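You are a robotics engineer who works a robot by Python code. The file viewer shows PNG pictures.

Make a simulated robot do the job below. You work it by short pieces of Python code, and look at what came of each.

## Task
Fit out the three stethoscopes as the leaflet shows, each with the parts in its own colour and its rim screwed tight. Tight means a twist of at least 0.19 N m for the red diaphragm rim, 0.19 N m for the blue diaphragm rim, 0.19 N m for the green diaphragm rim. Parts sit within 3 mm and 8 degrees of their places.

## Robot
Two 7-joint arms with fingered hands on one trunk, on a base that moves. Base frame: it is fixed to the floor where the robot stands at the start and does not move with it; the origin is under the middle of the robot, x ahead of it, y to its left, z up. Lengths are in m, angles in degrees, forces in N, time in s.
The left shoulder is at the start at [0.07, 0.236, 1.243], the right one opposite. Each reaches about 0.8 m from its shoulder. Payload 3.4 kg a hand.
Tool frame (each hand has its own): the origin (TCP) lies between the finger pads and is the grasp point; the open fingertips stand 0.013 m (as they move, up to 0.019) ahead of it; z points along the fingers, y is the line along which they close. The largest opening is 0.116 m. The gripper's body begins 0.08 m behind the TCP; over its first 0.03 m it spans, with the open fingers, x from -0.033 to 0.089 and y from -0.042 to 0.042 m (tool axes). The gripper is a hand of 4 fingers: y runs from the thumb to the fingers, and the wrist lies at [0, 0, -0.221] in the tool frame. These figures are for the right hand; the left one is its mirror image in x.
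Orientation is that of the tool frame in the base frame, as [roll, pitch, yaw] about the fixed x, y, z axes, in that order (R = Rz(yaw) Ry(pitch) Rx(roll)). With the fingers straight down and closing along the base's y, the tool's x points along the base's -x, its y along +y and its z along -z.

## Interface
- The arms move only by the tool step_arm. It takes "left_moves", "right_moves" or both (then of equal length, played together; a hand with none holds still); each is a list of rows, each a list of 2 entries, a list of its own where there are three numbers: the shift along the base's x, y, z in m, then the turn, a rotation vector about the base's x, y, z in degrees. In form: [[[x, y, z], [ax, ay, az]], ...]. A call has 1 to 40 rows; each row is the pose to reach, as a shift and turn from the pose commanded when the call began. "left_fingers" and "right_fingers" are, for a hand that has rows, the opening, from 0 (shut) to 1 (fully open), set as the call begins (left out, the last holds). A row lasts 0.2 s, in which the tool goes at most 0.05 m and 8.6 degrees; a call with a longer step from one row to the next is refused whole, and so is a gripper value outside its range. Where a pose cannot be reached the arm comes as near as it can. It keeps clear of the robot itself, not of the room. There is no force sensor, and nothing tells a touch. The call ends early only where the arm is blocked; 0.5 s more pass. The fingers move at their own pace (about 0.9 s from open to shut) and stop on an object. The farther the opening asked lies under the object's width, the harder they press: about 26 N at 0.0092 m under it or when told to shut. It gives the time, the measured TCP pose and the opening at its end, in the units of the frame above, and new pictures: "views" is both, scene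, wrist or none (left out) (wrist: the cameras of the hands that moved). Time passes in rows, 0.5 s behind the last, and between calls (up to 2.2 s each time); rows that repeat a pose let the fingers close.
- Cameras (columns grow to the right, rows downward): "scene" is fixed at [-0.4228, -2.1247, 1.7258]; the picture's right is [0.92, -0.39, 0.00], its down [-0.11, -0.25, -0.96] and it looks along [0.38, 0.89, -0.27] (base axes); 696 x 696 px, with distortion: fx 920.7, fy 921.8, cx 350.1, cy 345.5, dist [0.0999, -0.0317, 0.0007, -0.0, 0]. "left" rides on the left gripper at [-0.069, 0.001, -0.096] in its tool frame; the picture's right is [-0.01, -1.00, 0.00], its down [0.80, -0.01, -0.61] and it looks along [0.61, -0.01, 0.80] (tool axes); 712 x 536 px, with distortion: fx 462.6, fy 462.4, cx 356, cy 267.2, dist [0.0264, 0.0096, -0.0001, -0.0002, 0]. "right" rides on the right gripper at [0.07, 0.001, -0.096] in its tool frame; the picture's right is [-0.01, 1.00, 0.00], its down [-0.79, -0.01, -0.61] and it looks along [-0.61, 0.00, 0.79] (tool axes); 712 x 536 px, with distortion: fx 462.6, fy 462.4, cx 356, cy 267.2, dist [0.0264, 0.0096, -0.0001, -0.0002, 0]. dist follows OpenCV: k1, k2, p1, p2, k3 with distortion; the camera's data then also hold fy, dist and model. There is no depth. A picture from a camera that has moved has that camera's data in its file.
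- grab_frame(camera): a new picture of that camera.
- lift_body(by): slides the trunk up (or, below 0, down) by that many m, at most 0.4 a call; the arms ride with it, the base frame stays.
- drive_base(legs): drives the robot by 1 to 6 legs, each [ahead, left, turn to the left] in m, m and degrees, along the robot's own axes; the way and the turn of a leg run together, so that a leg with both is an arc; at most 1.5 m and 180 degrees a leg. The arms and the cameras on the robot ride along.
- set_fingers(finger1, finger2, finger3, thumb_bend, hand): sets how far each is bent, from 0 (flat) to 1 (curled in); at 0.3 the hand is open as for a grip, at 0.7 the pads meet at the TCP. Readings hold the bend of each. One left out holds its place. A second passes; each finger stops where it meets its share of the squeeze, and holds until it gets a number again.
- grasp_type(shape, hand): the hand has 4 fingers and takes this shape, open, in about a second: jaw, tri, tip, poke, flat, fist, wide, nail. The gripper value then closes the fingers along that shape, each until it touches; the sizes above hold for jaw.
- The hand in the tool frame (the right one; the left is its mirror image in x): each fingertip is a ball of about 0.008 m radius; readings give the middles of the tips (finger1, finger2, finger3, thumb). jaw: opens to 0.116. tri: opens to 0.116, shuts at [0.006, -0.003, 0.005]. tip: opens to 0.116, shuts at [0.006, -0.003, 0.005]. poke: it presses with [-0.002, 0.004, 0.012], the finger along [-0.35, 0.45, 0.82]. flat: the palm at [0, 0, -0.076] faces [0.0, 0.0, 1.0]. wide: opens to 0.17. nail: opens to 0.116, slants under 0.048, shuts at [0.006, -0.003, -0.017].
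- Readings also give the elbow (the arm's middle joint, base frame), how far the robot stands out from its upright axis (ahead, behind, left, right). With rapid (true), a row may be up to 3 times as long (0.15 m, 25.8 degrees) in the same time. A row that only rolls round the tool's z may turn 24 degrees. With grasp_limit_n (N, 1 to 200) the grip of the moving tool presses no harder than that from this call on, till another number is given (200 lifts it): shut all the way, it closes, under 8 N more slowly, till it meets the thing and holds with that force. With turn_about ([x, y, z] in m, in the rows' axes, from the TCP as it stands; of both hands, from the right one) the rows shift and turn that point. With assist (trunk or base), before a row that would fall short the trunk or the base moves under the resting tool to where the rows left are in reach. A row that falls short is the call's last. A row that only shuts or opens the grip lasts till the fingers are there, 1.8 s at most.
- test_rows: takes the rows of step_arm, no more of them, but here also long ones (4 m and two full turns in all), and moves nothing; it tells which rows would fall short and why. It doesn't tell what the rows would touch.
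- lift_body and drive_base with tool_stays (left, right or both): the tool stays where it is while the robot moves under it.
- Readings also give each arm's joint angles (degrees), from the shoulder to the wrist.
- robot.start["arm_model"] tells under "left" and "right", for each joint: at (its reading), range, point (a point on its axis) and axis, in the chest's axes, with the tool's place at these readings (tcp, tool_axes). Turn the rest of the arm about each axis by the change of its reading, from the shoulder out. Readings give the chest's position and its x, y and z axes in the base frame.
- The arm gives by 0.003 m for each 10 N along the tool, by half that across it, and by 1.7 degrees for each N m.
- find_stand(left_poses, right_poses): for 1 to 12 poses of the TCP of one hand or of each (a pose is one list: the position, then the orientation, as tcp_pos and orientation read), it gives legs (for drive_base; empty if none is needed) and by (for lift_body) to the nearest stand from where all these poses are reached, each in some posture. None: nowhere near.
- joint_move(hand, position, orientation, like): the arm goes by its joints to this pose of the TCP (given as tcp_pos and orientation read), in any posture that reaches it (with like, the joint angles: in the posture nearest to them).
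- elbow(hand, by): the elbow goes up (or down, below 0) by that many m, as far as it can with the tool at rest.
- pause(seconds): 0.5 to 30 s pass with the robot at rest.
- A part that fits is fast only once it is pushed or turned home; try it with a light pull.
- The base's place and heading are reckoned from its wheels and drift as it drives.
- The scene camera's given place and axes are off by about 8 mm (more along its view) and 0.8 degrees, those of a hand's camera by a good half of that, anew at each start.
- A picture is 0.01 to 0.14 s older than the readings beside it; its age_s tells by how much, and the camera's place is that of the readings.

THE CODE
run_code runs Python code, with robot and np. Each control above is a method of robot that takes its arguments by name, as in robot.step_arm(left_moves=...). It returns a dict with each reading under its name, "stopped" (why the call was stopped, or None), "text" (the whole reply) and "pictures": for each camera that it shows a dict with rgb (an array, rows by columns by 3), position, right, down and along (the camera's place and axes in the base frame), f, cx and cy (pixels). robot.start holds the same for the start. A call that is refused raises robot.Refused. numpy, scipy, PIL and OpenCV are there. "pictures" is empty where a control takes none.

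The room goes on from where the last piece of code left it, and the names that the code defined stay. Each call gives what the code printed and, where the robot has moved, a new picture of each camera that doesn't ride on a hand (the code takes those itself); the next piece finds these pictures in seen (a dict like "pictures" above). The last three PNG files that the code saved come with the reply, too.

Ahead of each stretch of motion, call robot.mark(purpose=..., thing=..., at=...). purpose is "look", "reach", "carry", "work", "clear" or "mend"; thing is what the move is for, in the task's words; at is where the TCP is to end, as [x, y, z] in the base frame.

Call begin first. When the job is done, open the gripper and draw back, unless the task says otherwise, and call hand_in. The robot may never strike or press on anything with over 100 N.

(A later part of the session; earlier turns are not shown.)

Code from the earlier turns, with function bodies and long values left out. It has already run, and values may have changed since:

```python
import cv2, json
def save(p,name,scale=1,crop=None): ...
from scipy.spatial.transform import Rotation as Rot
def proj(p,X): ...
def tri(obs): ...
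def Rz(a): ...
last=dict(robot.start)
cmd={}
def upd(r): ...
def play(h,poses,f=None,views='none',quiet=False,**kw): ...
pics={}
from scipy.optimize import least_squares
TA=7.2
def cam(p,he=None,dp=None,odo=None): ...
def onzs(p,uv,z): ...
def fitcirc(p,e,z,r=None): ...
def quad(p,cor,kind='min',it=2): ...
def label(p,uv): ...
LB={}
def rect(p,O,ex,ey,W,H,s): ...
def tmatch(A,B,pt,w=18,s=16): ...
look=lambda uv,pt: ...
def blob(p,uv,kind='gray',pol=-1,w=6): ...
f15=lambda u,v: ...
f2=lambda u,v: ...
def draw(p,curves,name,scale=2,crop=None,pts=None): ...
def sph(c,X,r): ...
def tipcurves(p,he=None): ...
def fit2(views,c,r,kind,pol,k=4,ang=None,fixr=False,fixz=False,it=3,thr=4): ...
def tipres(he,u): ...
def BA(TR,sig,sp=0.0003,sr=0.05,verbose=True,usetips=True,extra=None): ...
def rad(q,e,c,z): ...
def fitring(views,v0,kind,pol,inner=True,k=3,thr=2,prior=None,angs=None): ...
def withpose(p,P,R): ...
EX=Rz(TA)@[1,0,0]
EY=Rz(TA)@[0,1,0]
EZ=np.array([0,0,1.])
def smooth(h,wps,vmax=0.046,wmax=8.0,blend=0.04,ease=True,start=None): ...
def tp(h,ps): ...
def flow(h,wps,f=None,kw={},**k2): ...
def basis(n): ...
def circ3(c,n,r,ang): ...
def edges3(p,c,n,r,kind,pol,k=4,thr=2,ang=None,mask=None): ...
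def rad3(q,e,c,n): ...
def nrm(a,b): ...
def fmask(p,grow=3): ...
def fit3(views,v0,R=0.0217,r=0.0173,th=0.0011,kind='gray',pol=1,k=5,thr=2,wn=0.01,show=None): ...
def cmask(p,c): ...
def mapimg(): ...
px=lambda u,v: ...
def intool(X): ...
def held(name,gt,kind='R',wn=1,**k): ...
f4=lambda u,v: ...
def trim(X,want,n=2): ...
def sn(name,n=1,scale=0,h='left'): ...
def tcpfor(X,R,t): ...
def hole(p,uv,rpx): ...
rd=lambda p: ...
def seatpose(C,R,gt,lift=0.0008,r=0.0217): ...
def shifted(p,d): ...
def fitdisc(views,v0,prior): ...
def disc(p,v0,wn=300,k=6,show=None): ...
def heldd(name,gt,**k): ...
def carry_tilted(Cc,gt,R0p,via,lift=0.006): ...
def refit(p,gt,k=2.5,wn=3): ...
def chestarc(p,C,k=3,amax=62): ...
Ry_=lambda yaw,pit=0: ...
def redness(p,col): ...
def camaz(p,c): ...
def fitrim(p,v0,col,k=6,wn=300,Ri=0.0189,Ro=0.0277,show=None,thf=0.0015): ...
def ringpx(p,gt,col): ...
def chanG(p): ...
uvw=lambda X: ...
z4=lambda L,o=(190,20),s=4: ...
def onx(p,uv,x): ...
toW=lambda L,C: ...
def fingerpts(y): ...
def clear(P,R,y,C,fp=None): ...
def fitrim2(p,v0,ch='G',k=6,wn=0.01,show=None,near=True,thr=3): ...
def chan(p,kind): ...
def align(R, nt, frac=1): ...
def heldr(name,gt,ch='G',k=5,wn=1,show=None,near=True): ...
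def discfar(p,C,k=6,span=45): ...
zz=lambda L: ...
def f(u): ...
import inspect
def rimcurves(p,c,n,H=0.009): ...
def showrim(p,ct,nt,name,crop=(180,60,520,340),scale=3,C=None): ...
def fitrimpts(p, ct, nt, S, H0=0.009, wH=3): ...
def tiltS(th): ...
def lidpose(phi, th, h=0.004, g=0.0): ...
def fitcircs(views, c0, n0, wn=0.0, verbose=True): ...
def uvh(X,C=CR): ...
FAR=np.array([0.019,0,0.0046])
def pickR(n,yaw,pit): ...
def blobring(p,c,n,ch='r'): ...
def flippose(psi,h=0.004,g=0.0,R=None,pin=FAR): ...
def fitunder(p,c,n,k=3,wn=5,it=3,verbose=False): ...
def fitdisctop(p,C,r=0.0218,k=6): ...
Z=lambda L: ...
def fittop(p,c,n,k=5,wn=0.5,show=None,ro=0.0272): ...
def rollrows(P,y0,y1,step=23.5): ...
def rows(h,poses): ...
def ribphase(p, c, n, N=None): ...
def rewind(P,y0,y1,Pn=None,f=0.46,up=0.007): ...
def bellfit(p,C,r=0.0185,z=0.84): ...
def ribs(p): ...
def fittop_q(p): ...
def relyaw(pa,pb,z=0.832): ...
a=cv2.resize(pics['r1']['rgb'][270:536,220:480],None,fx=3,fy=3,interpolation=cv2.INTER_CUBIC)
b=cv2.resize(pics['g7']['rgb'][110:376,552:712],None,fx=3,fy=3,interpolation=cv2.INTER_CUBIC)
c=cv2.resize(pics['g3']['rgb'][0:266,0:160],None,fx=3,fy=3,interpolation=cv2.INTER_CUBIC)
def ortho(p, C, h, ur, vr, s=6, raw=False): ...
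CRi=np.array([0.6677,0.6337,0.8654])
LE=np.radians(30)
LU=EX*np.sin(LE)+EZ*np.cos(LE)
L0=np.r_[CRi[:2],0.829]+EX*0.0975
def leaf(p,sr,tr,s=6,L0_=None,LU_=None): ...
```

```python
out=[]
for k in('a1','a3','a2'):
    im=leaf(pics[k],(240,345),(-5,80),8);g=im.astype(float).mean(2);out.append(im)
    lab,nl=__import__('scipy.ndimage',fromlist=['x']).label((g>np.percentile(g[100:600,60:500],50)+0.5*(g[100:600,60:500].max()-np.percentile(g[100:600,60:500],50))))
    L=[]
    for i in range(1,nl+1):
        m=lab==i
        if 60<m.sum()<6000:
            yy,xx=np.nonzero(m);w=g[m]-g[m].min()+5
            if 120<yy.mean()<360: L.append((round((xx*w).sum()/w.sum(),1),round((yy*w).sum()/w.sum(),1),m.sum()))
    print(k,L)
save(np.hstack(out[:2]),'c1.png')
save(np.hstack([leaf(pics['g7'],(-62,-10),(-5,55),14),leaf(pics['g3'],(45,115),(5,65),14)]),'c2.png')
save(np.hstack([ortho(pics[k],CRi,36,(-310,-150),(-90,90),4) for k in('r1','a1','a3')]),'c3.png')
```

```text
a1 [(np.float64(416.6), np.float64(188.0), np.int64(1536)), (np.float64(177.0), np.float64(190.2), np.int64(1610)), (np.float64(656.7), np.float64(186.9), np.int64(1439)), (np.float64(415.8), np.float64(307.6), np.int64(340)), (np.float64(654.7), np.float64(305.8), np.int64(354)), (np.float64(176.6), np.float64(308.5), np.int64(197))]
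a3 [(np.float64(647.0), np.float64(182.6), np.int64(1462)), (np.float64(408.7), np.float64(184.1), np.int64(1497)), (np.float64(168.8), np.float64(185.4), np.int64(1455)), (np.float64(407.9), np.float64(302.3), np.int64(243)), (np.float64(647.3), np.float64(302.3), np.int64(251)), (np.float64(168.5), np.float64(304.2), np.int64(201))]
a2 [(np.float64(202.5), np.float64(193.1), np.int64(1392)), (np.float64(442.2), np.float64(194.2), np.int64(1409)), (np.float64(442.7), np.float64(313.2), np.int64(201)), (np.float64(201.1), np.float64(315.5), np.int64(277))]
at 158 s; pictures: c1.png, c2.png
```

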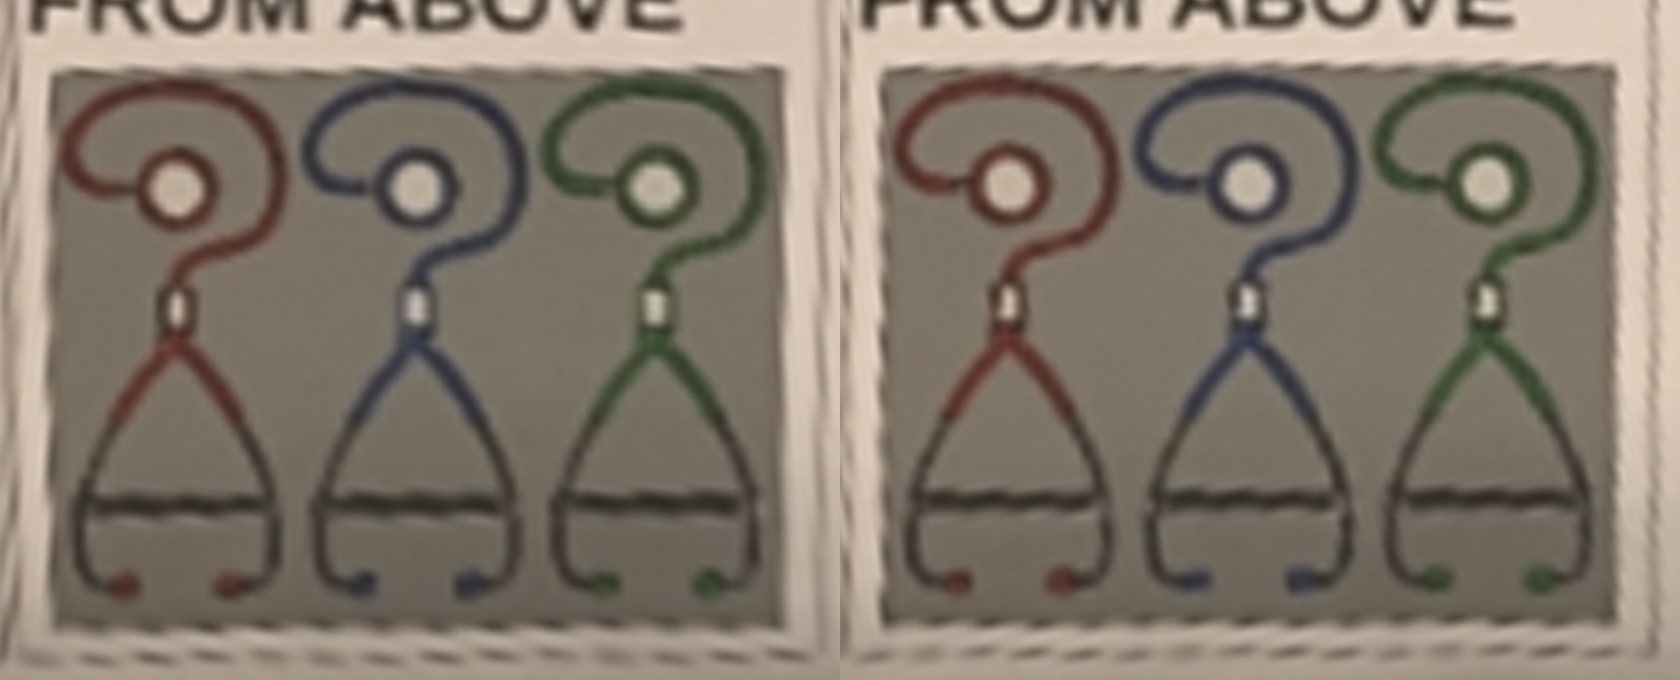

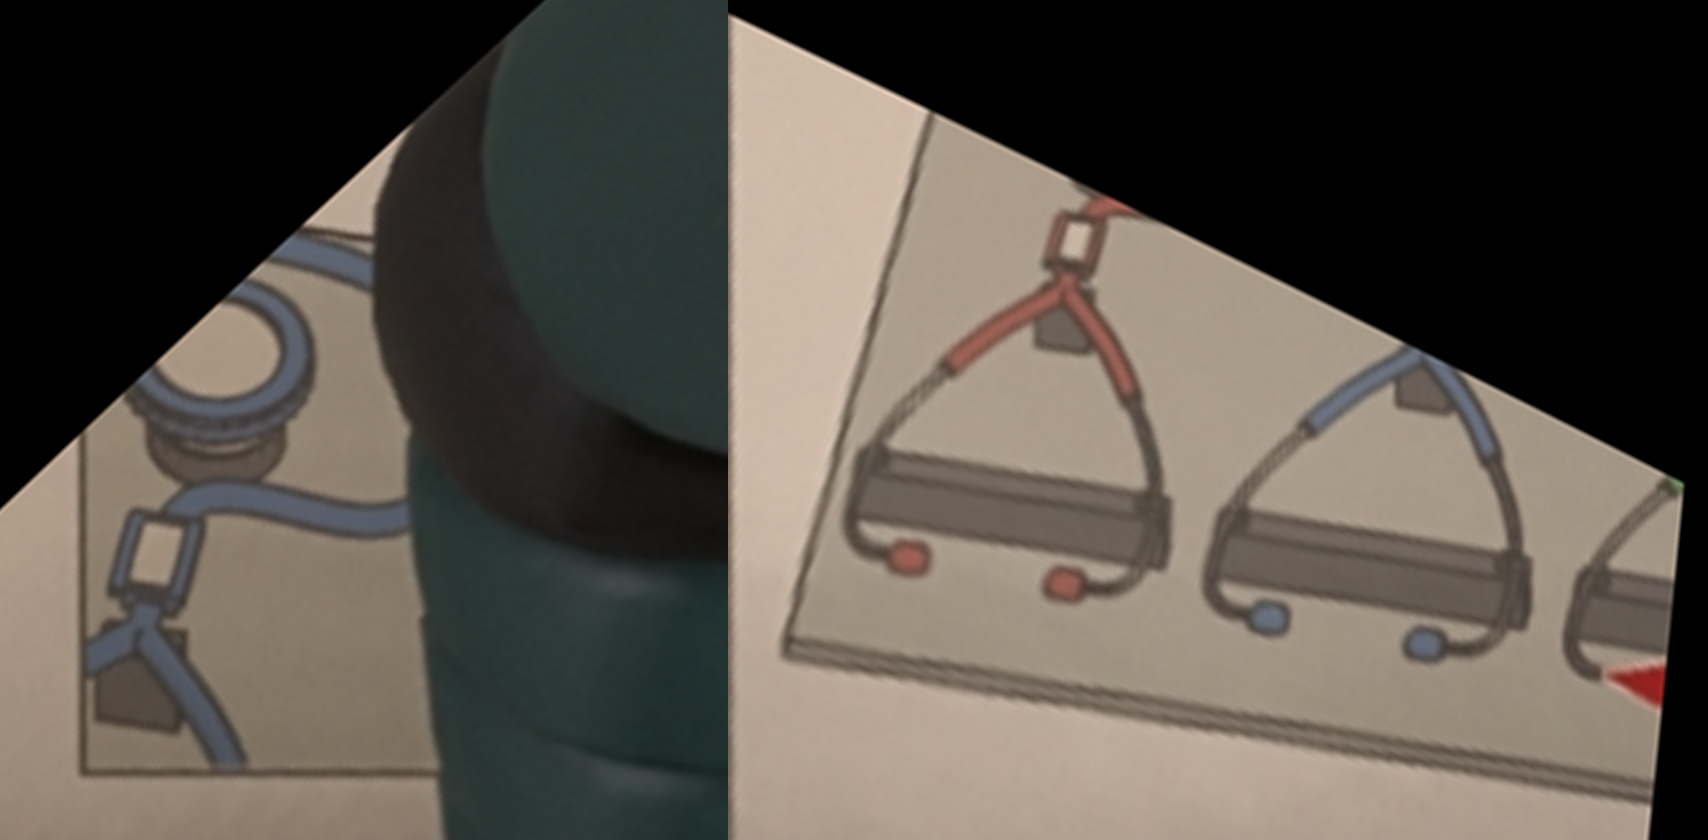

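```python
save(np.hstack([ortho(pics['r1'],CRi,36,(-310,-90),(-90,90),3.5),ortho(pics['a4'],CRi-EY*0.3334,36,(-310,-90),(-90,90),3.5),ortho(pics['a3'],CRi-EY*0.1667,36,(-310,-90),(-90,90),3.5)]),'c4.png')
save(np.hstack([ortho(pics['b0'],CRi-EY*0.3334,36,(-310,90),(-100,100),2),ortho(pics['a1'],CRi-EY*0.1667,36,(-310,90),(-100,100),2),ortho(pics['m1'],CRi-EY*0.25,36,(-310,90),(-100,100),2)]),'c5.png')
```

```text
at 158 s; pictures: c4.png, c5.png
```

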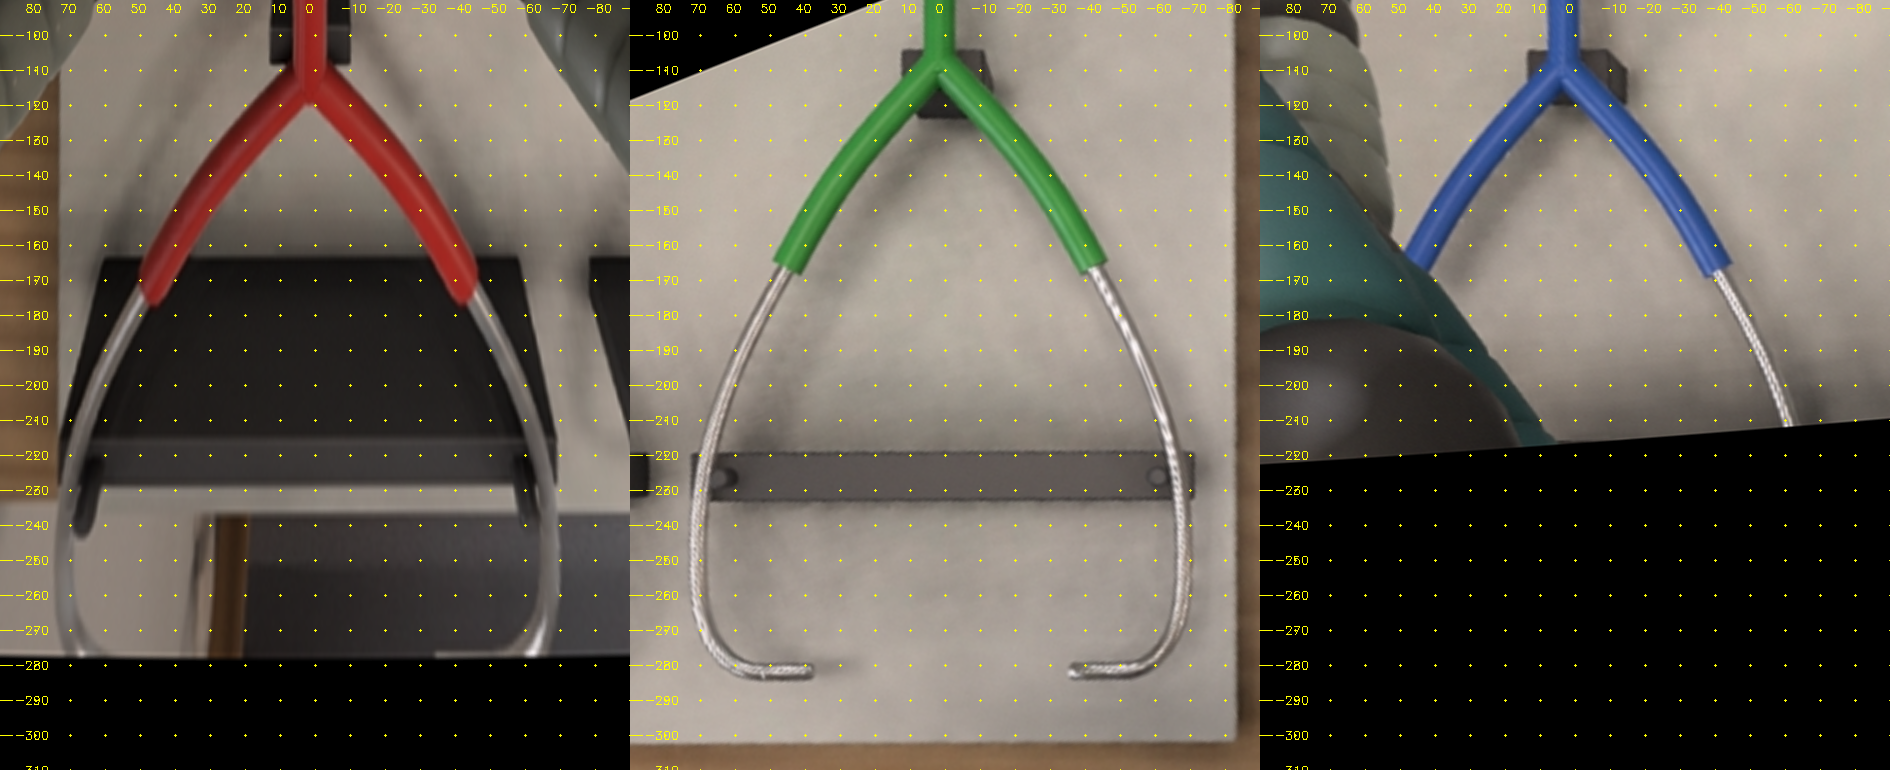

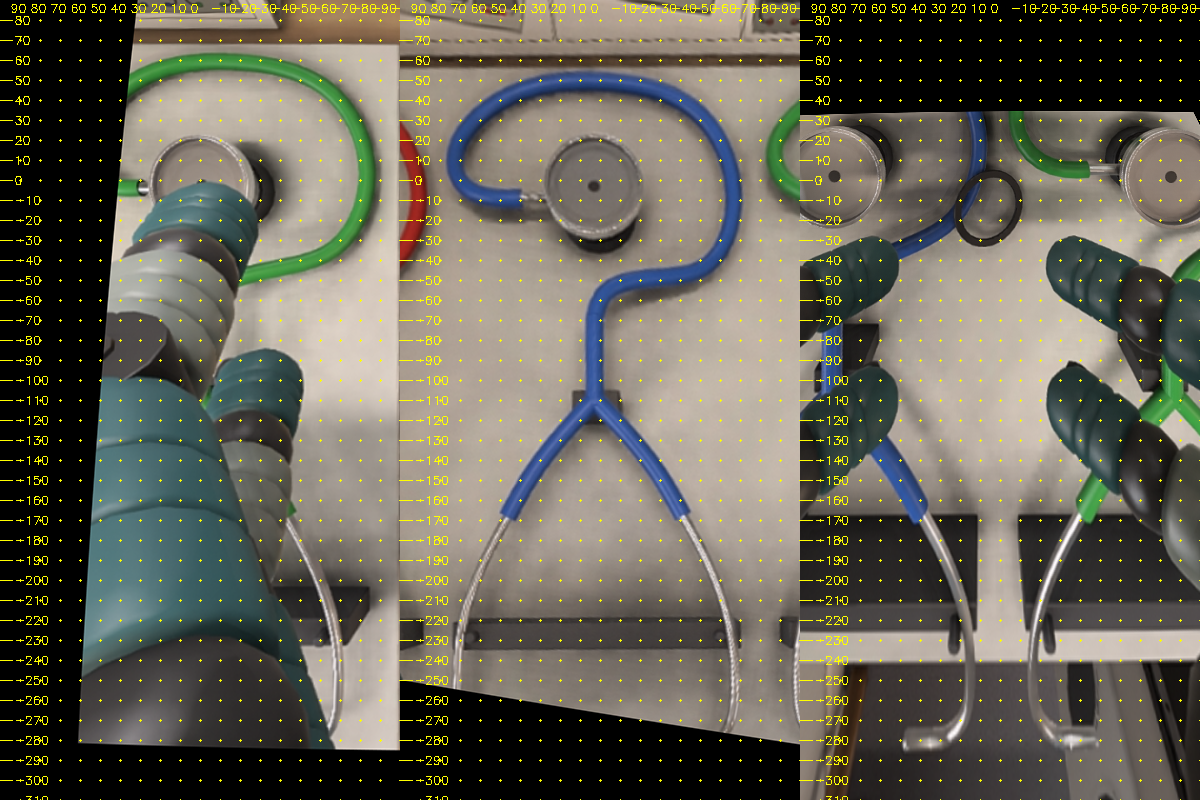

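```python
print(LB, np.mean(LB,0) if np.ndim(LB)==2 else '')
Tg=np.array([0.606,0.020,0.840]);yawT=-19-TA
P,R=cmd['left']
pre=np.r_[Tg[:2],0.8385+0.0046+0.022]
ps=[(P,R)]+smooth('left',[(P+[0,-0.005,0.04],R),(np.array([0.612,0.07,0.915]),Ry_(yawT)),(pre,Ry_(yawT))],vmax=0.048,blend=0.04)
print(len(ps),tp('left',ps),np.round([q_[0] for q_ in ps[:5]],3))
```

```text
{'b': {'b0': array([[293.8025, 317.8745],
       [264.3968, 328.7262],
       [270.8266, 344.4645],
       [300.1855, 333.663 ]]), 'b1': array([[223.939 , 283.2056],
       [185.9118, 296.3753],
       [197.1957, 315.0307],
       [234.5318, 302.2111]])}, 'g': {'b0': array([[327.4034, 319.2888],
       [325.9049, 335.691 ],
       [356.8345, 339.3497],
       [358.4817, 322.6205]]), 'b1': array([[269.7265, 284.9374],
       [268.5946, 304.7211],
       [309.9872, 309.1609],
       [311.5238, 289.3511]])}, 'r': {'b0': array([[440.8834, 323.5829],
       [426.4211, 350.888 ],
       [441.7155, 358.1626],
       [456.0961, 331.0057]]), 'b1': array([[421.5336, 290.5337],
       [401.4061, 322.6218],
       [420.645 , 331.0621],
       [441.2774, 299.354 ]]), 'b2': array([[337.8234, 282.756 ],
       [313.4896, 322.3494],
       [341.4901, 332.2887],
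       [367.3068, 293.9046]])}} 
16 every row is in reach [[0.668 0.634 0.872]
 [0.668 0.629 0.897]
 [0.664 0.594 0.912]
 [0.659 0.546 0.912]
 [0.655 0.498 0.913]]
at 158 s; pictures: scene
```

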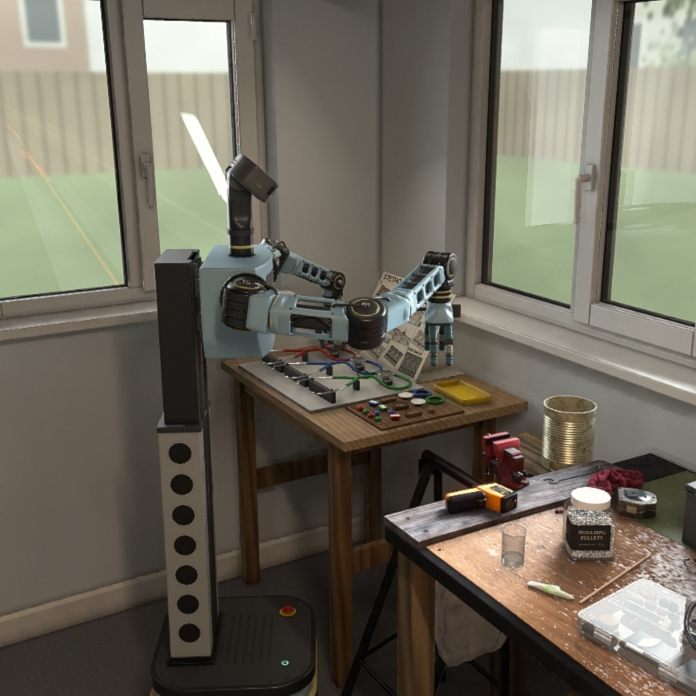

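```python
robot.mark(purpose='reach',thing='red name tag',at=(pre-[0,0,0.022]).round(4).tolist())
ps=[(P,R)]+smooth('left',[(P+[0,0,0.045],R),(np.array([0.612,0.07,0.915]),Ry_(yawT)),(pre,Ry_(yawT))],vmax=0.048,blend=0.03)
r=play('left',ps+[ps[-1]],0.45)
p=sn('t0',scale=1.5)
```

```text
left t=164.4 pos [0.6049 0.0195 0.8656] rpy [-180.0, 0.0, 161.2] err mm [-1.1 -0.5  0.5] deg [-0.   0.   0.2] w 0.0516 q [50.3, 34.1, -68.6, 98.4, -122.1, 91.5, -30.4] elb [0.5171, 0.3144, 1.0976] stopped None
at 164 s; pictures: scene, t0.png
```

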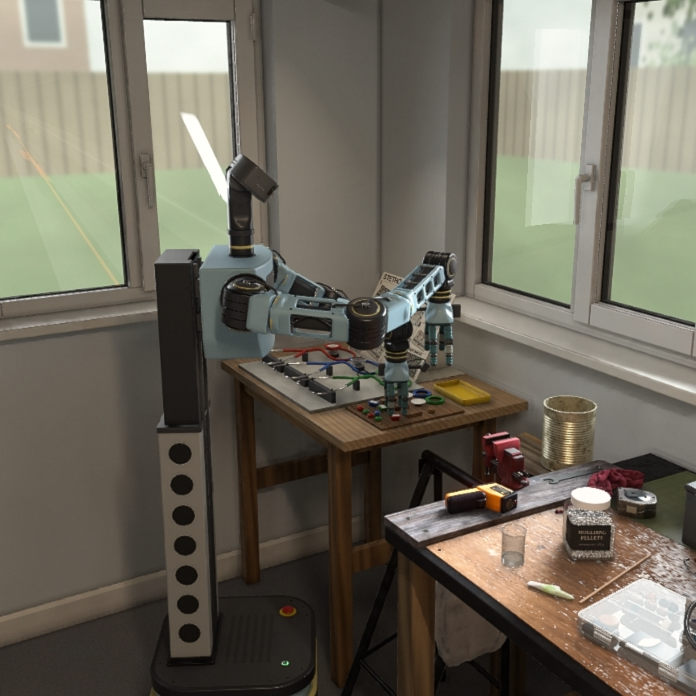

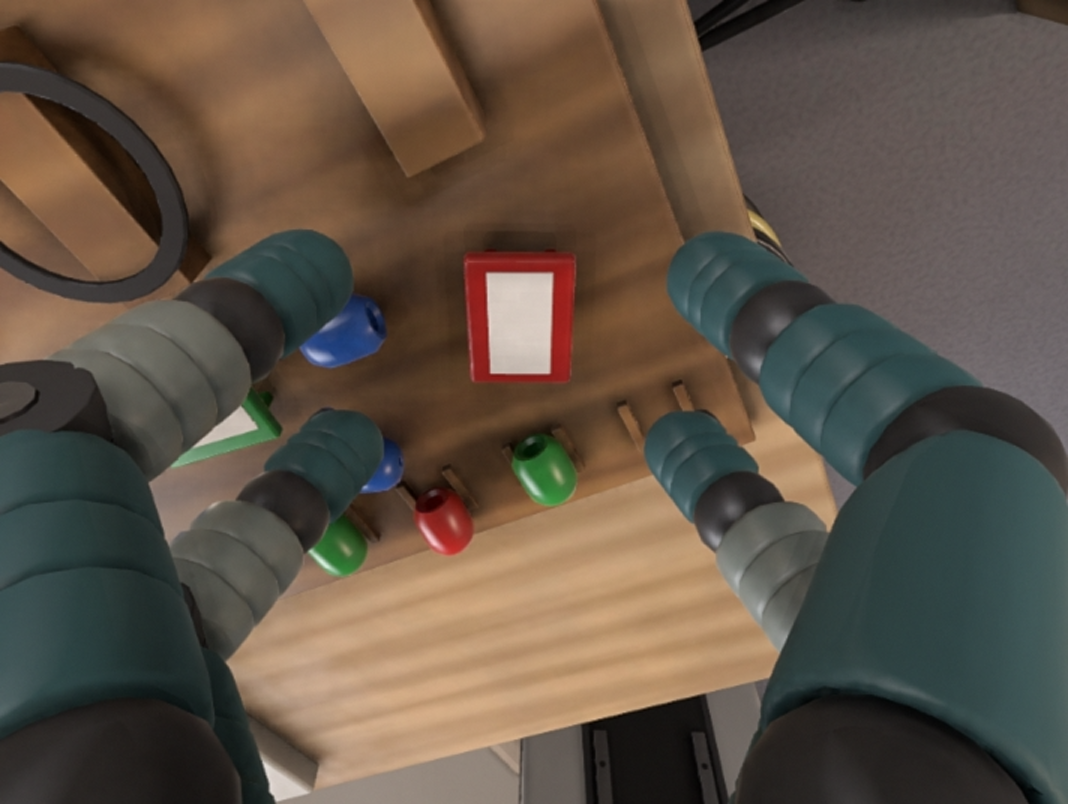

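```python
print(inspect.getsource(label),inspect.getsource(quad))
save(p,'t0z.png',7,(290,150,410,270))
```

```text
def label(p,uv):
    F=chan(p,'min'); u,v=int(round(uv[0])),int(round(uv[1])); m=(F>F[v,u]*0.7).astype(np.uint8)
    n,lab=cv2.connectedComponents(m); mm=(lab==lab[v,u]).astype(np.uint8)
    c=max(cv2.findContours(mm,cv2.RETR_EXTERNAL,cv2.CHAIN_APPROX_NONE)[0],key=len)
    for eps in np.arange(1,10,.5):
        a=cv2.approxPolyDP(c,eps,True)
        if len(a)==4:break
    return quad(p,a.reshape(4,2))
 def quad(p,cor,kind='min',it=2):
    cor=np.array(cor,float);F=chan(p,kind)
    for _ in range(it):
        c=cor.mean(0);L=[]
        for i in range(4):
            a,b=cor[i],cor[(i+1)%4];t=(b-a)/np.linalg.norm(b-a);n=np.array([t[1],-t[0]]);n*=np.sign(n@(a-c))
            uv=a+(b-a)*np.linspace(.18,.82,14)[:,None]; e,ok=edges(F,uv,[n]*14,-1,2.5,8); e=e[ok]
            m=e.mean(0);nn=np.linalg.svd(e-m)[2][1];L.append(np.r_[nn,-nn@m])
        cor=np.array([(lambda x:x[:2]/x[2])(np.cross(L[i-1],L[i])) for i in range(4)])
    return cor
at 164 s; pictures: t0z.png
```

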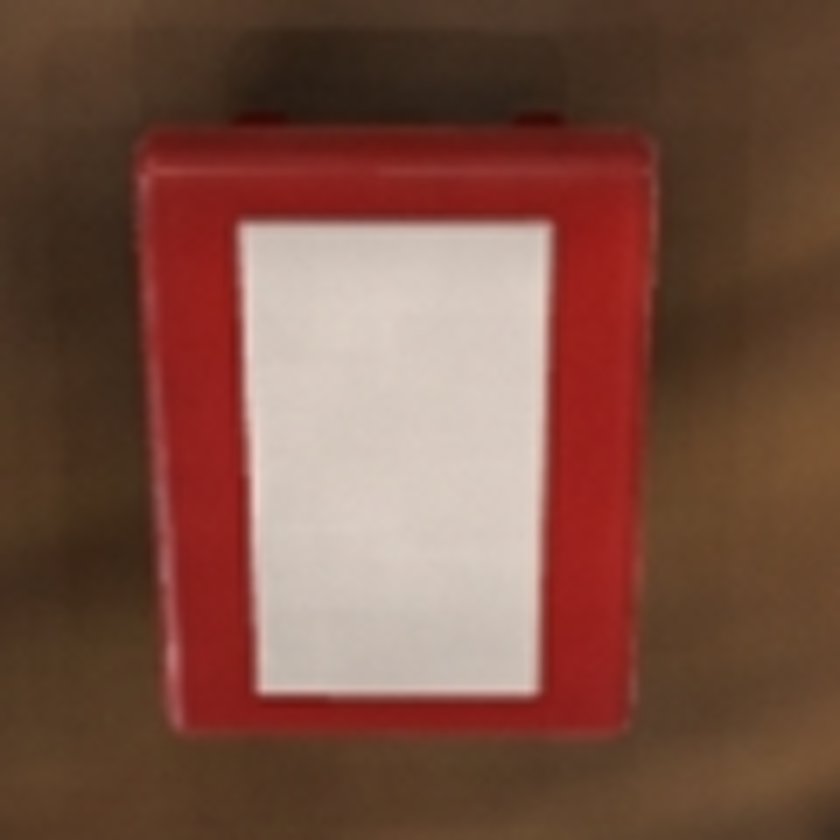

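```python
X0=np.array([0.606,0.020,0.840])
V={}
for k in('t0','b1','b2','b3','b5','b6','b7','b8','d1','d2'):
    q=cam(pics[k]);uv=proj(q,X0)[0]
    try:
        cor=label(pics[k],uv);W=onzs(q,cor,0.840);c=W.mean(0)
        a=np.array([np.cos(np.radians(-19)),np.sin(np.radians(-19)),0]);b=np.cross(EZ,a)
        o=np.argsort(((W-c)@a>0)*2+((W-c)@b>0));V[k]=cor[o];W=W[o]
        print(k,np.round(c,4),np.round([np.linalg.norm(W[0]-W[2]),np.linalg.norm(W[1]-W[3]),np.linalg.norm(W[0]-W[1]),np.linalg.norm(W[2]-W[3])],4),np.round(q['position'],3),np.round(np.degrees(np.arctan2(*((W[2]+W[3]-W[0]-W[1])[1::-1]))),1))
    except Exception as e: print(k,e)
Z=lambda L:z4(L,(290,150),7)
q=cam(p)
for z in(0.840,0.8415,0.843):
    W=onzs(q,Z([(140,172),(657,172),(172,738),(635,738)]),z);print(z,np.round([np.linalg.norm(W[0]-W[2]),np.linalg.norm(W[0]-W[1]),np.linalg.norm(W[2]-W[3])],4),np.round(W.mean(0),4))
```

```text
t0 [0.6038 0.0198 0.84  ] [0.0242 0.0242 0.0131 0.0132] [ 0.673 -0.006  0.965] -19.0
b1 [0.6019 0.0197 0.84  ] [0.0246 0.0245 0.0135 0.0134] [0.736 0.079 1.081] -18.7
b2 [0.6018 0.0197 0.84  ] [0.0246 0.0245 0.0134 0.0134] [0.732 0.031 0.986] -18.7
b3 [0.5995 0.0185 0.84  ] [0.0248 0.0248 0.0135 0.0135] [0.734 0.03  0.95 ] -18.7
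b5 [0.6055 0.0195 0.84  ] [0.0244 0.0245 0.0133 0.0133] [0.718 0.029 0.979] -18.8
b6 [0.6052 0.0198 0.84  ] [0.0244 0.0243 0.0132 0.0133] [0.718 0.029 0.971] -18.7
b7 [0.6048 0.0195 0.84  ] [0.0243 0.0245 0.0133 0.0134] [0.757 0.033 0.946] -18.8
b8 [0.6045 0.0191 0.84  ] [0.0245 0.0246 0.0133 0.0134] [0.757 0.033 0.946] -18.7
d1 [0.6026 0.019  0.84  ] [0.0248 0.0246 0.0135 0.0135] [0.805 0.039 0.964] -18.8
code17:55: RuntimeWarning: Mean of empty slice.
  m=e.mean(0);nn=np.linalg.svd(e-m)[2][1];L.append(np.r_[nn,-nn@m])
numpy/_core/_methods.py:136: RuntimeWarning: invalid value encountered in divide
  ret = um.true_divide(
d2 [nan nan nan] [nan nan nan nan] [0.804 0.038 0.954] nan
0.84 [0.029  0.0216 0.0219] [0.6037 0.0196 0.84  ]
0.8415 [0.0286 0.0213 0.0216] [0.6045 0.0193 0.8415]
0.843 [0.0283 0.0211 0.0213] [0.6053 0.019  0.843 ]
at 164 s; pictures: none, as the robot has not moved
```

```python
def fittag(p,c,R0t,L=0.0245,W=0.01335,wn=3,cor=None):
    # label centre c, frame R0t (x long, z up)
    q=cam(p)
    M=np.array([[-1,-1,0],[-1,1,0],[1,1,0],[1,-1,0]])*[L/2,W/2,0]
    pr=proj(q,c+M@R0t.T)
    cor=label(p,proj(q,c)[0]) if cor is None else cor
    cor=cor[[np.argmin(np.linalg.norm(cor-cor.mean(0)-(x-pr.mean(0)),axis=1)) for x in pr]]
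    def f(u):
        Q=Rot.from_rotvec(u[3:]).as_matrix()@R0t;return np.r_[(proj(q,c+u[:3]+M@Q.T)-cor).ravel(),u[3:5]*wn]
    s=least_squares(f,np.zeros(6),x_scale=[1e-3]*3+[.01]*3);Q=Rot.from_rotvec(s.x[3:]).as_matrix()@R0t
    return c+s.x[:3],Q,np.sqrt(np.mean(s.fun[:8]**2))
c,Q,e=fittag(p,np.array([0.6038,0.0198,0.84]),Rz(-19),wn=100);print(c,Rot.from_matrix(Q).as_euler('xyz',degrees=True),e)
RTg=Ry_(-18.9-TA)
Pk=np.r_[c[:2]+[0.0002,0],0.839+0.0023]
P,R=cmd['left']
r=play('left',[(P+(Pk-P)*t,RTg) for t in(0.15,0.6,1,1)],0.24)
p=sn('t1',scale=1.5);print(p['tips'])
c1,Q1,e=fittag(p,c,Q,wn=100);print(c1,Rot.from_matrix(Q1).as_euler('xyz',degrees=True),e,intool(c1)*1e3)
print(tri([(cam(pics[k]),label(pics[k],proj(cam(pics[k]),c)[0]).mean(0)) for k in('t0','t1')]))
```

```text
[0.6029 0.0202 0.8383] [  0.0141   0.0105 -18.9311] 0.08000199585821118
left t=165.9 pos [0.6016 0.0203 0.8433] rpy [-180.0, 0.0, 161.2] err mm [-1.5  0.1  2. ] deg [-0.   0.   0.1] w 0.0279 q [48.5, 33.6, -70.1, 96.6, -124.0, 88.4, -30.7] elb [0.5142, 0.315, 1.0874] stopped None
[[-0.0187  0.0222  0.005 ]
 [ 0.0187  0.0215  0.0044]
 [ 0.0191 -0.0224  0.0052]
 [-0.0189 -0.0233  0.0054]]
[0.6033 0.0202 0.839 ] [  0.0268   0.0429 -20.3833] 0.10270345393050645 [-0.1697  0.0604  2.3114]
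(array([0.6037, 0.02  , 0.8386]), [array([-0.2, -0. ]), array([0.2, 0. ])])
at 166 s; pictures: scene, t1.png
```

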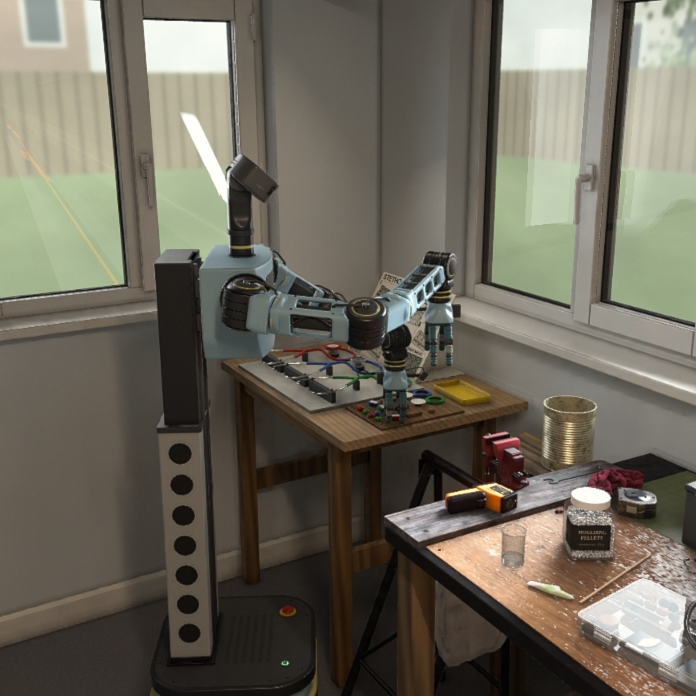

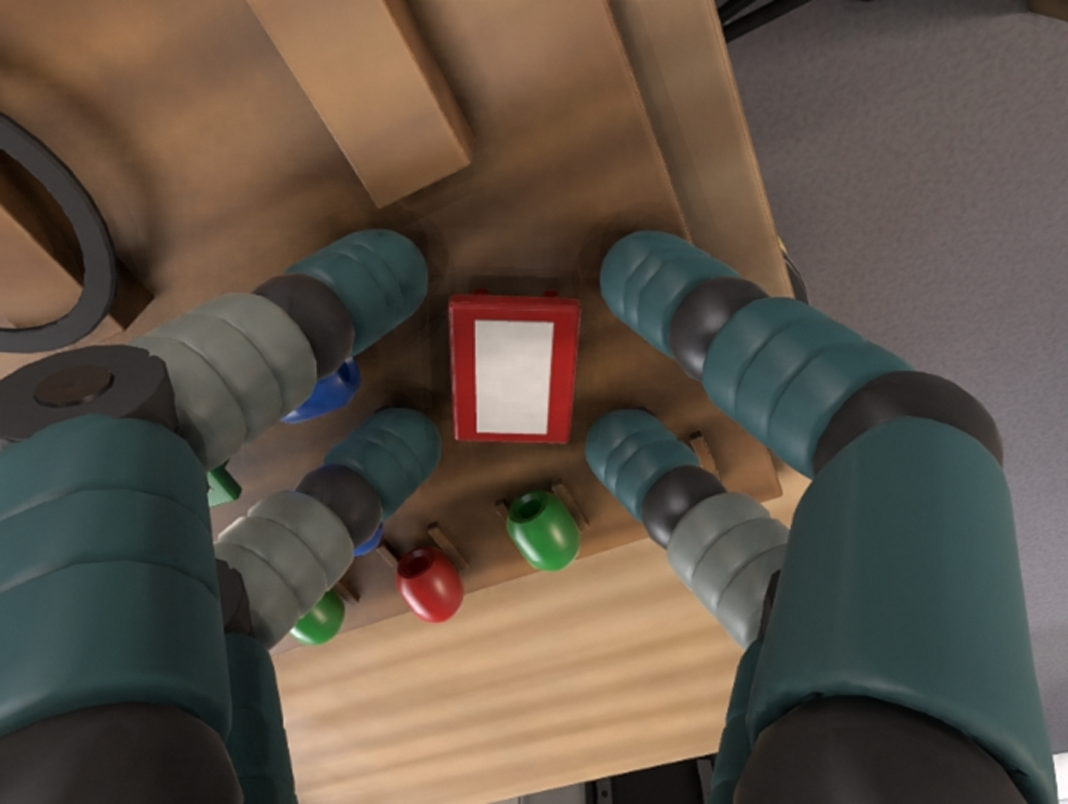

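```python
P,R=cmd['left']
r=play('left',[(P,R)]*2,0.125,grasp_limit_n=3)
p=sn('t2');print(p['tips'])
c2,Q2,e=fittag(p,c1,Q1);print(intool(c2)*1e3,np.round(Rot.from_matrix(Q2).as_euler('xyz',degrees=True),1),e)
save(p,'t2z.png',3,(190,120,510,360))
```

```text
left t=167.4 pos [0.6016 0.0206 0.8431] rpy [-180.0, 0.0, 161.2] err mm [-1.5  0.4  1.8] deg [-0.   0.   0.1] w 0.0137 q [48.5, 33.6, -70.1, 96.6, -124.0, 88.4, -30.7] elb [0.5142, 0.315, 1.0874] stopped None
[[-0.0192  0.0138  0.005 ]
 [ 0.0188  0.0151  0.0041]
 [ 0.0194 -0.0143  0.0052]
 [-0.0189 -0.0151  0.0052]]
[ 0.7399 -0.2118  2.4669] [0.4 0.2 4.8] 0.08583451499903698
at 167 s; pictures: scene, t2z.png
```

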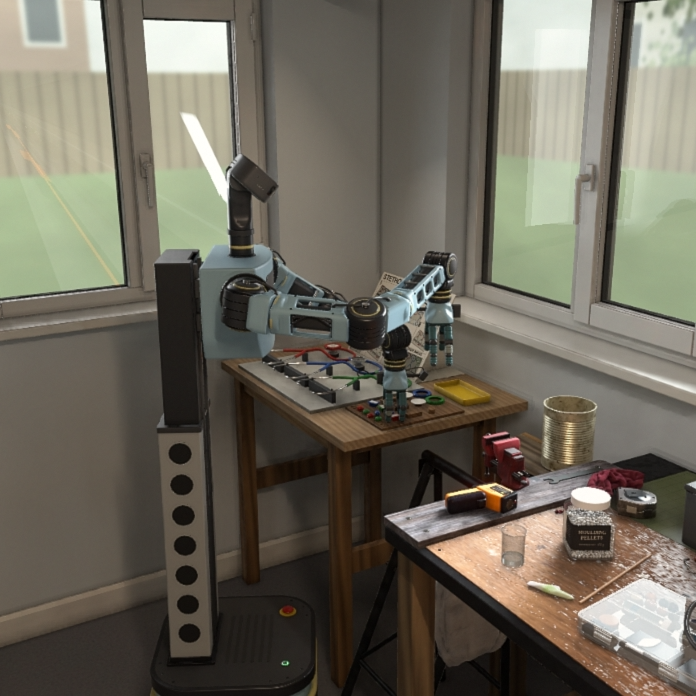

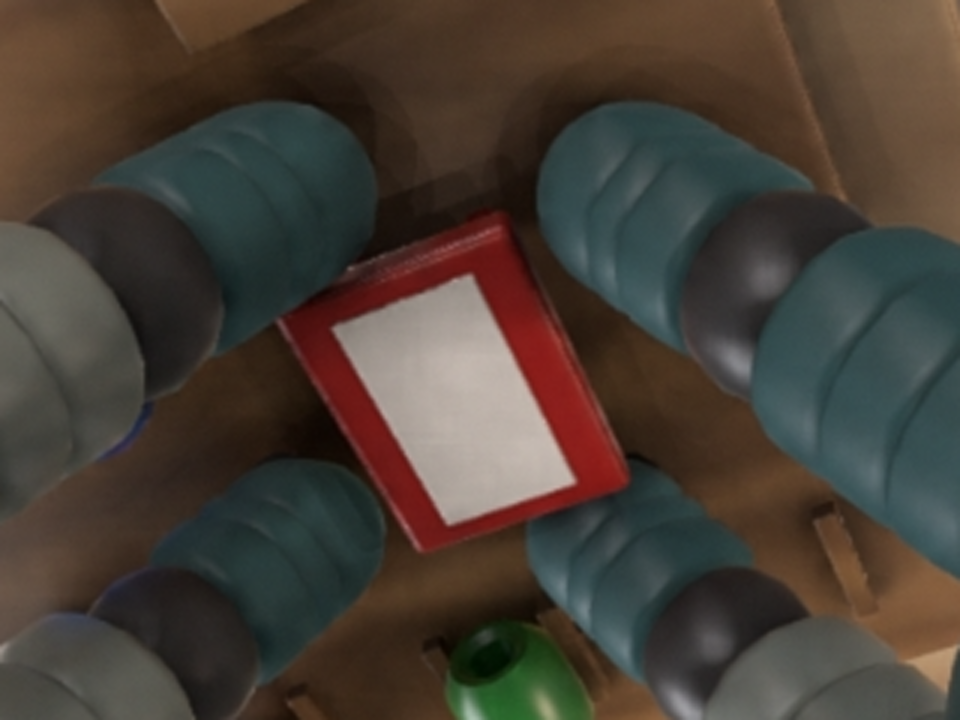

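```python
yawT=4.8-TA;RTg=Ry_(yawT,-20)
Xg=c2-[0,0,0.0022]
Pk=tcpfor(Xg,RTg,FAR);P,R=cmd['left']
robot.mark(purpose='mend',thing='red name tag',at=Pk.round(4).tolist())
rv=Rot.from_matrix(RTg@R.T).as_rotvec();Ri=lambda t:Rot.from_rotvec(rv*t).as_matrix()@R
ps=[(P+[0,0,0.003],R),(P+[0,0,0.014],Ri(0.15)),(P+(Pk-P)*0.45+[0,0,0.014],Ri(0.42)),(P+(Pk-P)*0.85+[0,0,0.012],Ri(0.69)),(Pk+[0,0,0.007],Ri(0.95)),(Pk,RTg),(Pk,RTg)]
print(tp('left',ps))
r=play('left',ps,0.27)
p=sn('t3');print(p['tips'])
c3,Q3,e=fittag(p,c2,Q2,wn=100);print(intool(c3-[0,0,0.0022])*1e3,np.round(Rot.from_matrix(Q3).as_euler('xyz',degrees=True),1),e,c3)
draw(p,tipcurves(p),'t2z.png',3,(190,140,510,380))
```

```text
every row is in reach
left t=169.1 pos [0.6159 0.021  0.848 ] rpy [-179.7, 20.0, -174.9] err mm [-2.7 -0.6  0.5] deg [-0.28 -0.02  0.2 ] w 0.0316 q [45.0, 34.2, -73.4, 106.5, -147.9, 90.2, 2.6] elb [0.504, 0.3179, 1.077] stopped None
[[-0.0188  0.0241  0.0049]
 [ 0.0192  0.0232  0.0033]
 [ 0.019  -0.0242  0.0054]
 [-0.0188 -0.0235  0.0058]]
[18.1973  0.6089  5.8323] [0.4 0.3 4.8] 0.11650753207918288 [0.6034 0.0209 0.8379]
at 169 s; pictures: scene, t2z.png
```

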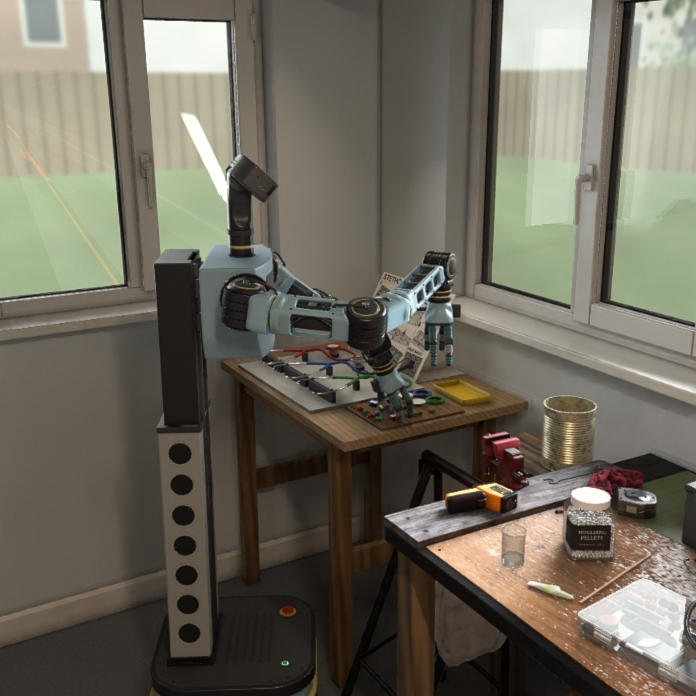

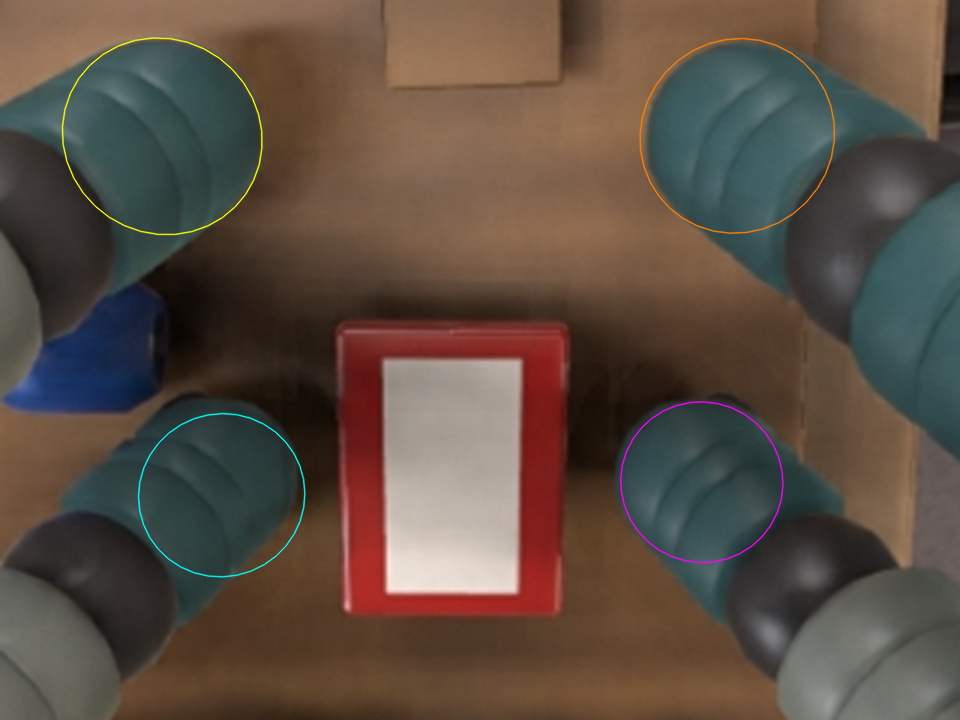

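```python
trim(c3-[0,0,0.0024],FAR,1)
P,R=cmd['left']
r=play('left',[(P,R)]*2,0.155,grasp_limit_n=2.5)
print(last['left_fingertips'])
robot.mark(purpose='carry',thing='red name tag',at=(CRi-EX*0.0845+[0,0,0.015]).round(4).tolist())
r=play('left',[(P+[0,0,0.008],R),(P+[0,0,0.02],R)])
p=sn('t4');print(p['tips'])
c4,Q4,e=fittag(p,c3+[0,0,0.02],Q3,wn=1);print(intool(c4-Q4[:,2]*0.0022)*1e3,np.round(Rot.from_matrix(Q4).as_euler('xyz',degrees=True),1),e,c4)
draw(p,tipcurves(p),'t2z.png',3,(190,140,510,380))
```

```text
left t=171.0 pos [0.6165 0.0222 0.8486] rpy [179.9, 20.2, -175.2] err mm [-3.2 -0.1  2.2] deg [ 0.11 -0.19  0.03] w 0.0182 q [45.1, 34.1, -73.5, 106.3, -147.9, 90.5, 2.4] elb [0.5043, 0.3187, 1.0786] stopped None
[[-0.0187, 0.0172, 0.0049], [0.0189, 0.0194, 0.0054], [0.0192, -0.0168, 0.0048], [-0.0178, -0.0166, 0.005]]
left t=172.1 pos [0.6182 0.0209 0.8661] rpy [-180.0, 20.3, -175.2] err mm [-1.5 -1.4 -0.3] deg [ 0.03 -0.3   0.  ] w 0.0174 q [46.3, 34.7, -72.5, 108.5, -146.4, 92.8, 2.4] elb [0.5089, 0.3189, 1.0818] stopped None
[[-0.0187  0.0172  0.0049]
 [ 0.0193  0.0155  0.0053]
 [ 0.0193 -0.0185  0.0051]
 [-0.0178 -0.0166  0.005 ]]
[18.8827 -1.3281  6.4861] [1.7 0.9 5.9] 0.18002468613411965 [0.6044 0.0196 0.856 ]
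at 172 s; pictures: scene, t2z.png
```

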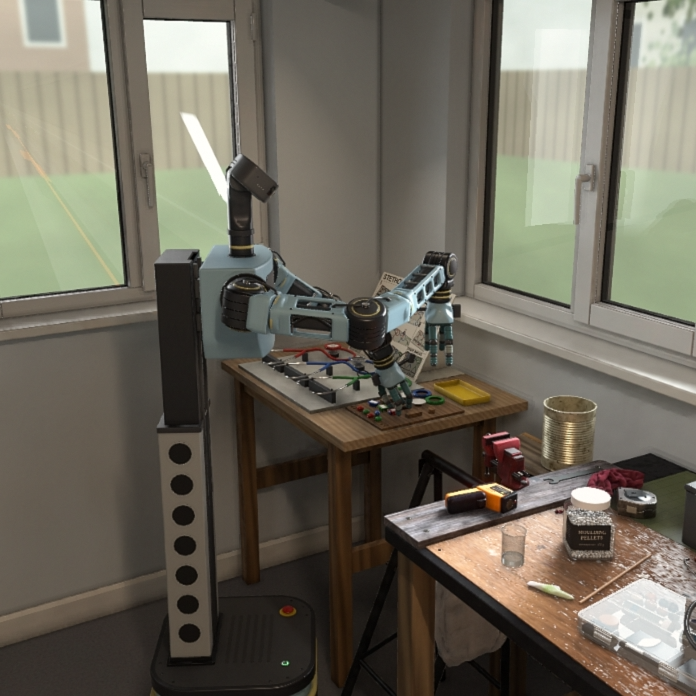

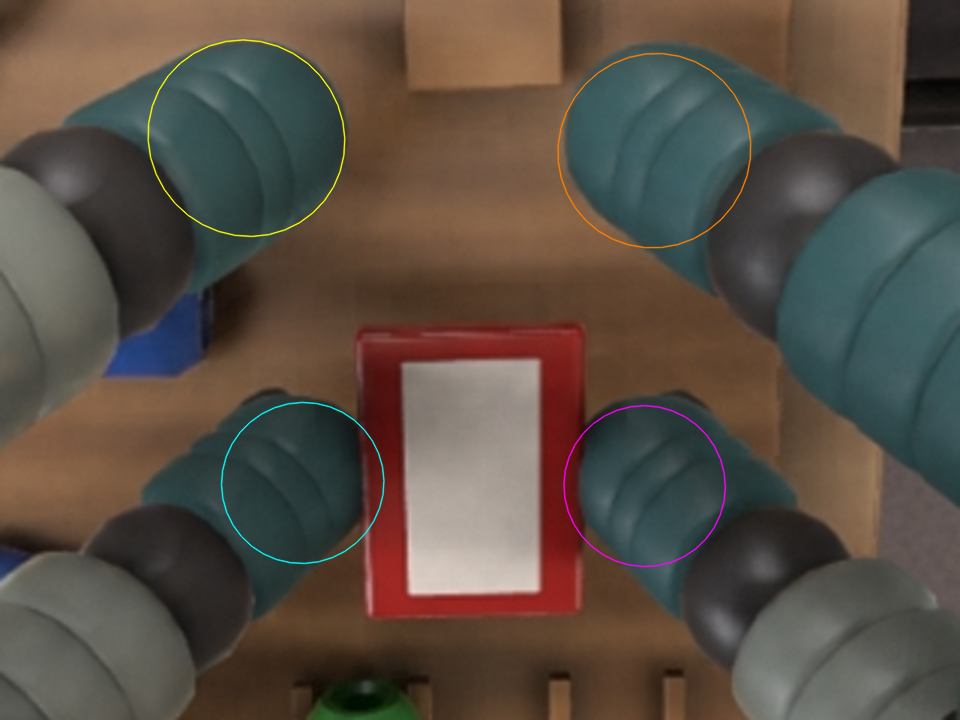

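```python
r=upd(robot.pause(seconds=0.8))
p=sn('t5');print(p['tips'],last['time_s'])
c5,Q5,e=fittag(p,c4,Q4,wn=1);print(intool(c5-Q5[:,2]*0.0022)*1e3,np.round(Rot.from_matrix(Q5).as_euler('xyz',degrees=True),1),e,c5)
for k in('t3','t4','t5'): print(np.round(label(pics[k],(346,298)),2).ravel())
```

```text
[[-0.0187  0.0172  0.0049]
 [ 0.019   0.0183  0.0046]
 [ 0.0189 -0.0178  0.0056]
 [-0.0178 -0.0166  0.005 ]] 173.0
[19.5091  0.6521  6.3955] [0.5 1.9 5.4] 0.06694508006616723 [0.6036 0.0216 0.8559]
[316.92 259.06 318.36 337.3  362.19 337.53 363.38 259.36]
[323.22 260.4  325.83 337.9  369.51 337.13 369.48 258.92]
[316.67 261.45 318.82 339.5  362.58 339.18 362.76 261.01]
at 173 s; pictures: scene
```

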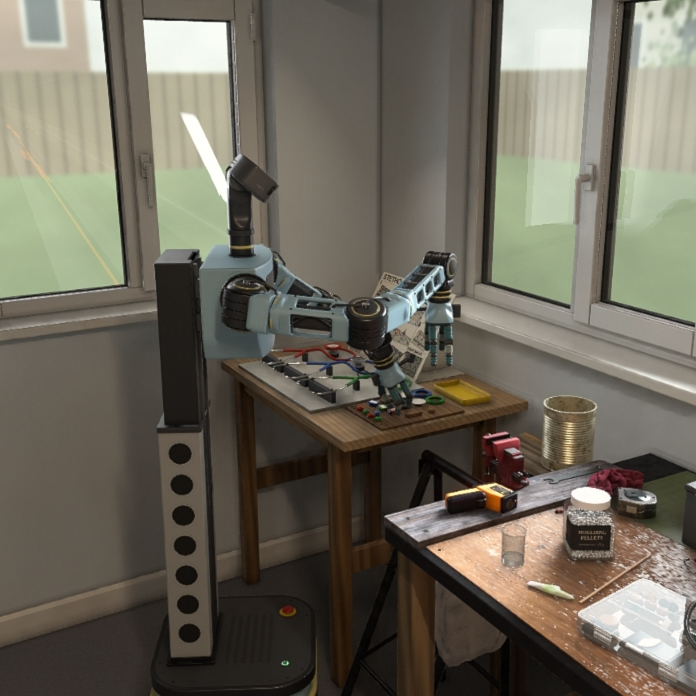

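```python
for i in range(3):
    p=sn('t6');c6,Q6,e=fittag(p,c5,Q5,wn=1);print(last['time_s'],p.get('age_s'),np.round(intool(c6-Q6[:,2]*0.0022)*1e3,2),np.round(Rot.from_matrix(Q6).as_euler('xyz',degrees=True),1),np.round(p['tips'][:,1]*1e3,1))
draw(p,tipcurves(p),'t2z.png',3,(190,140,510,380))
```

```text
173.0 0.027 [19.52  0.66  6.41] [0.6 1.9 5.4] [ 17.2  18.3 -17.8 -16.6]
173.0 0.027 [19.5   0.65  6.39] [0.5 1.9 5.4] [ 17.2  18.3 -17.8 -16.6]
173.0 0.027 [19.5   0.65  6.39] [0.6 1.9 5.4] [ 17.2  18.3 -17.8 -16.6]
at 173 s; pictures: t2z.png
```

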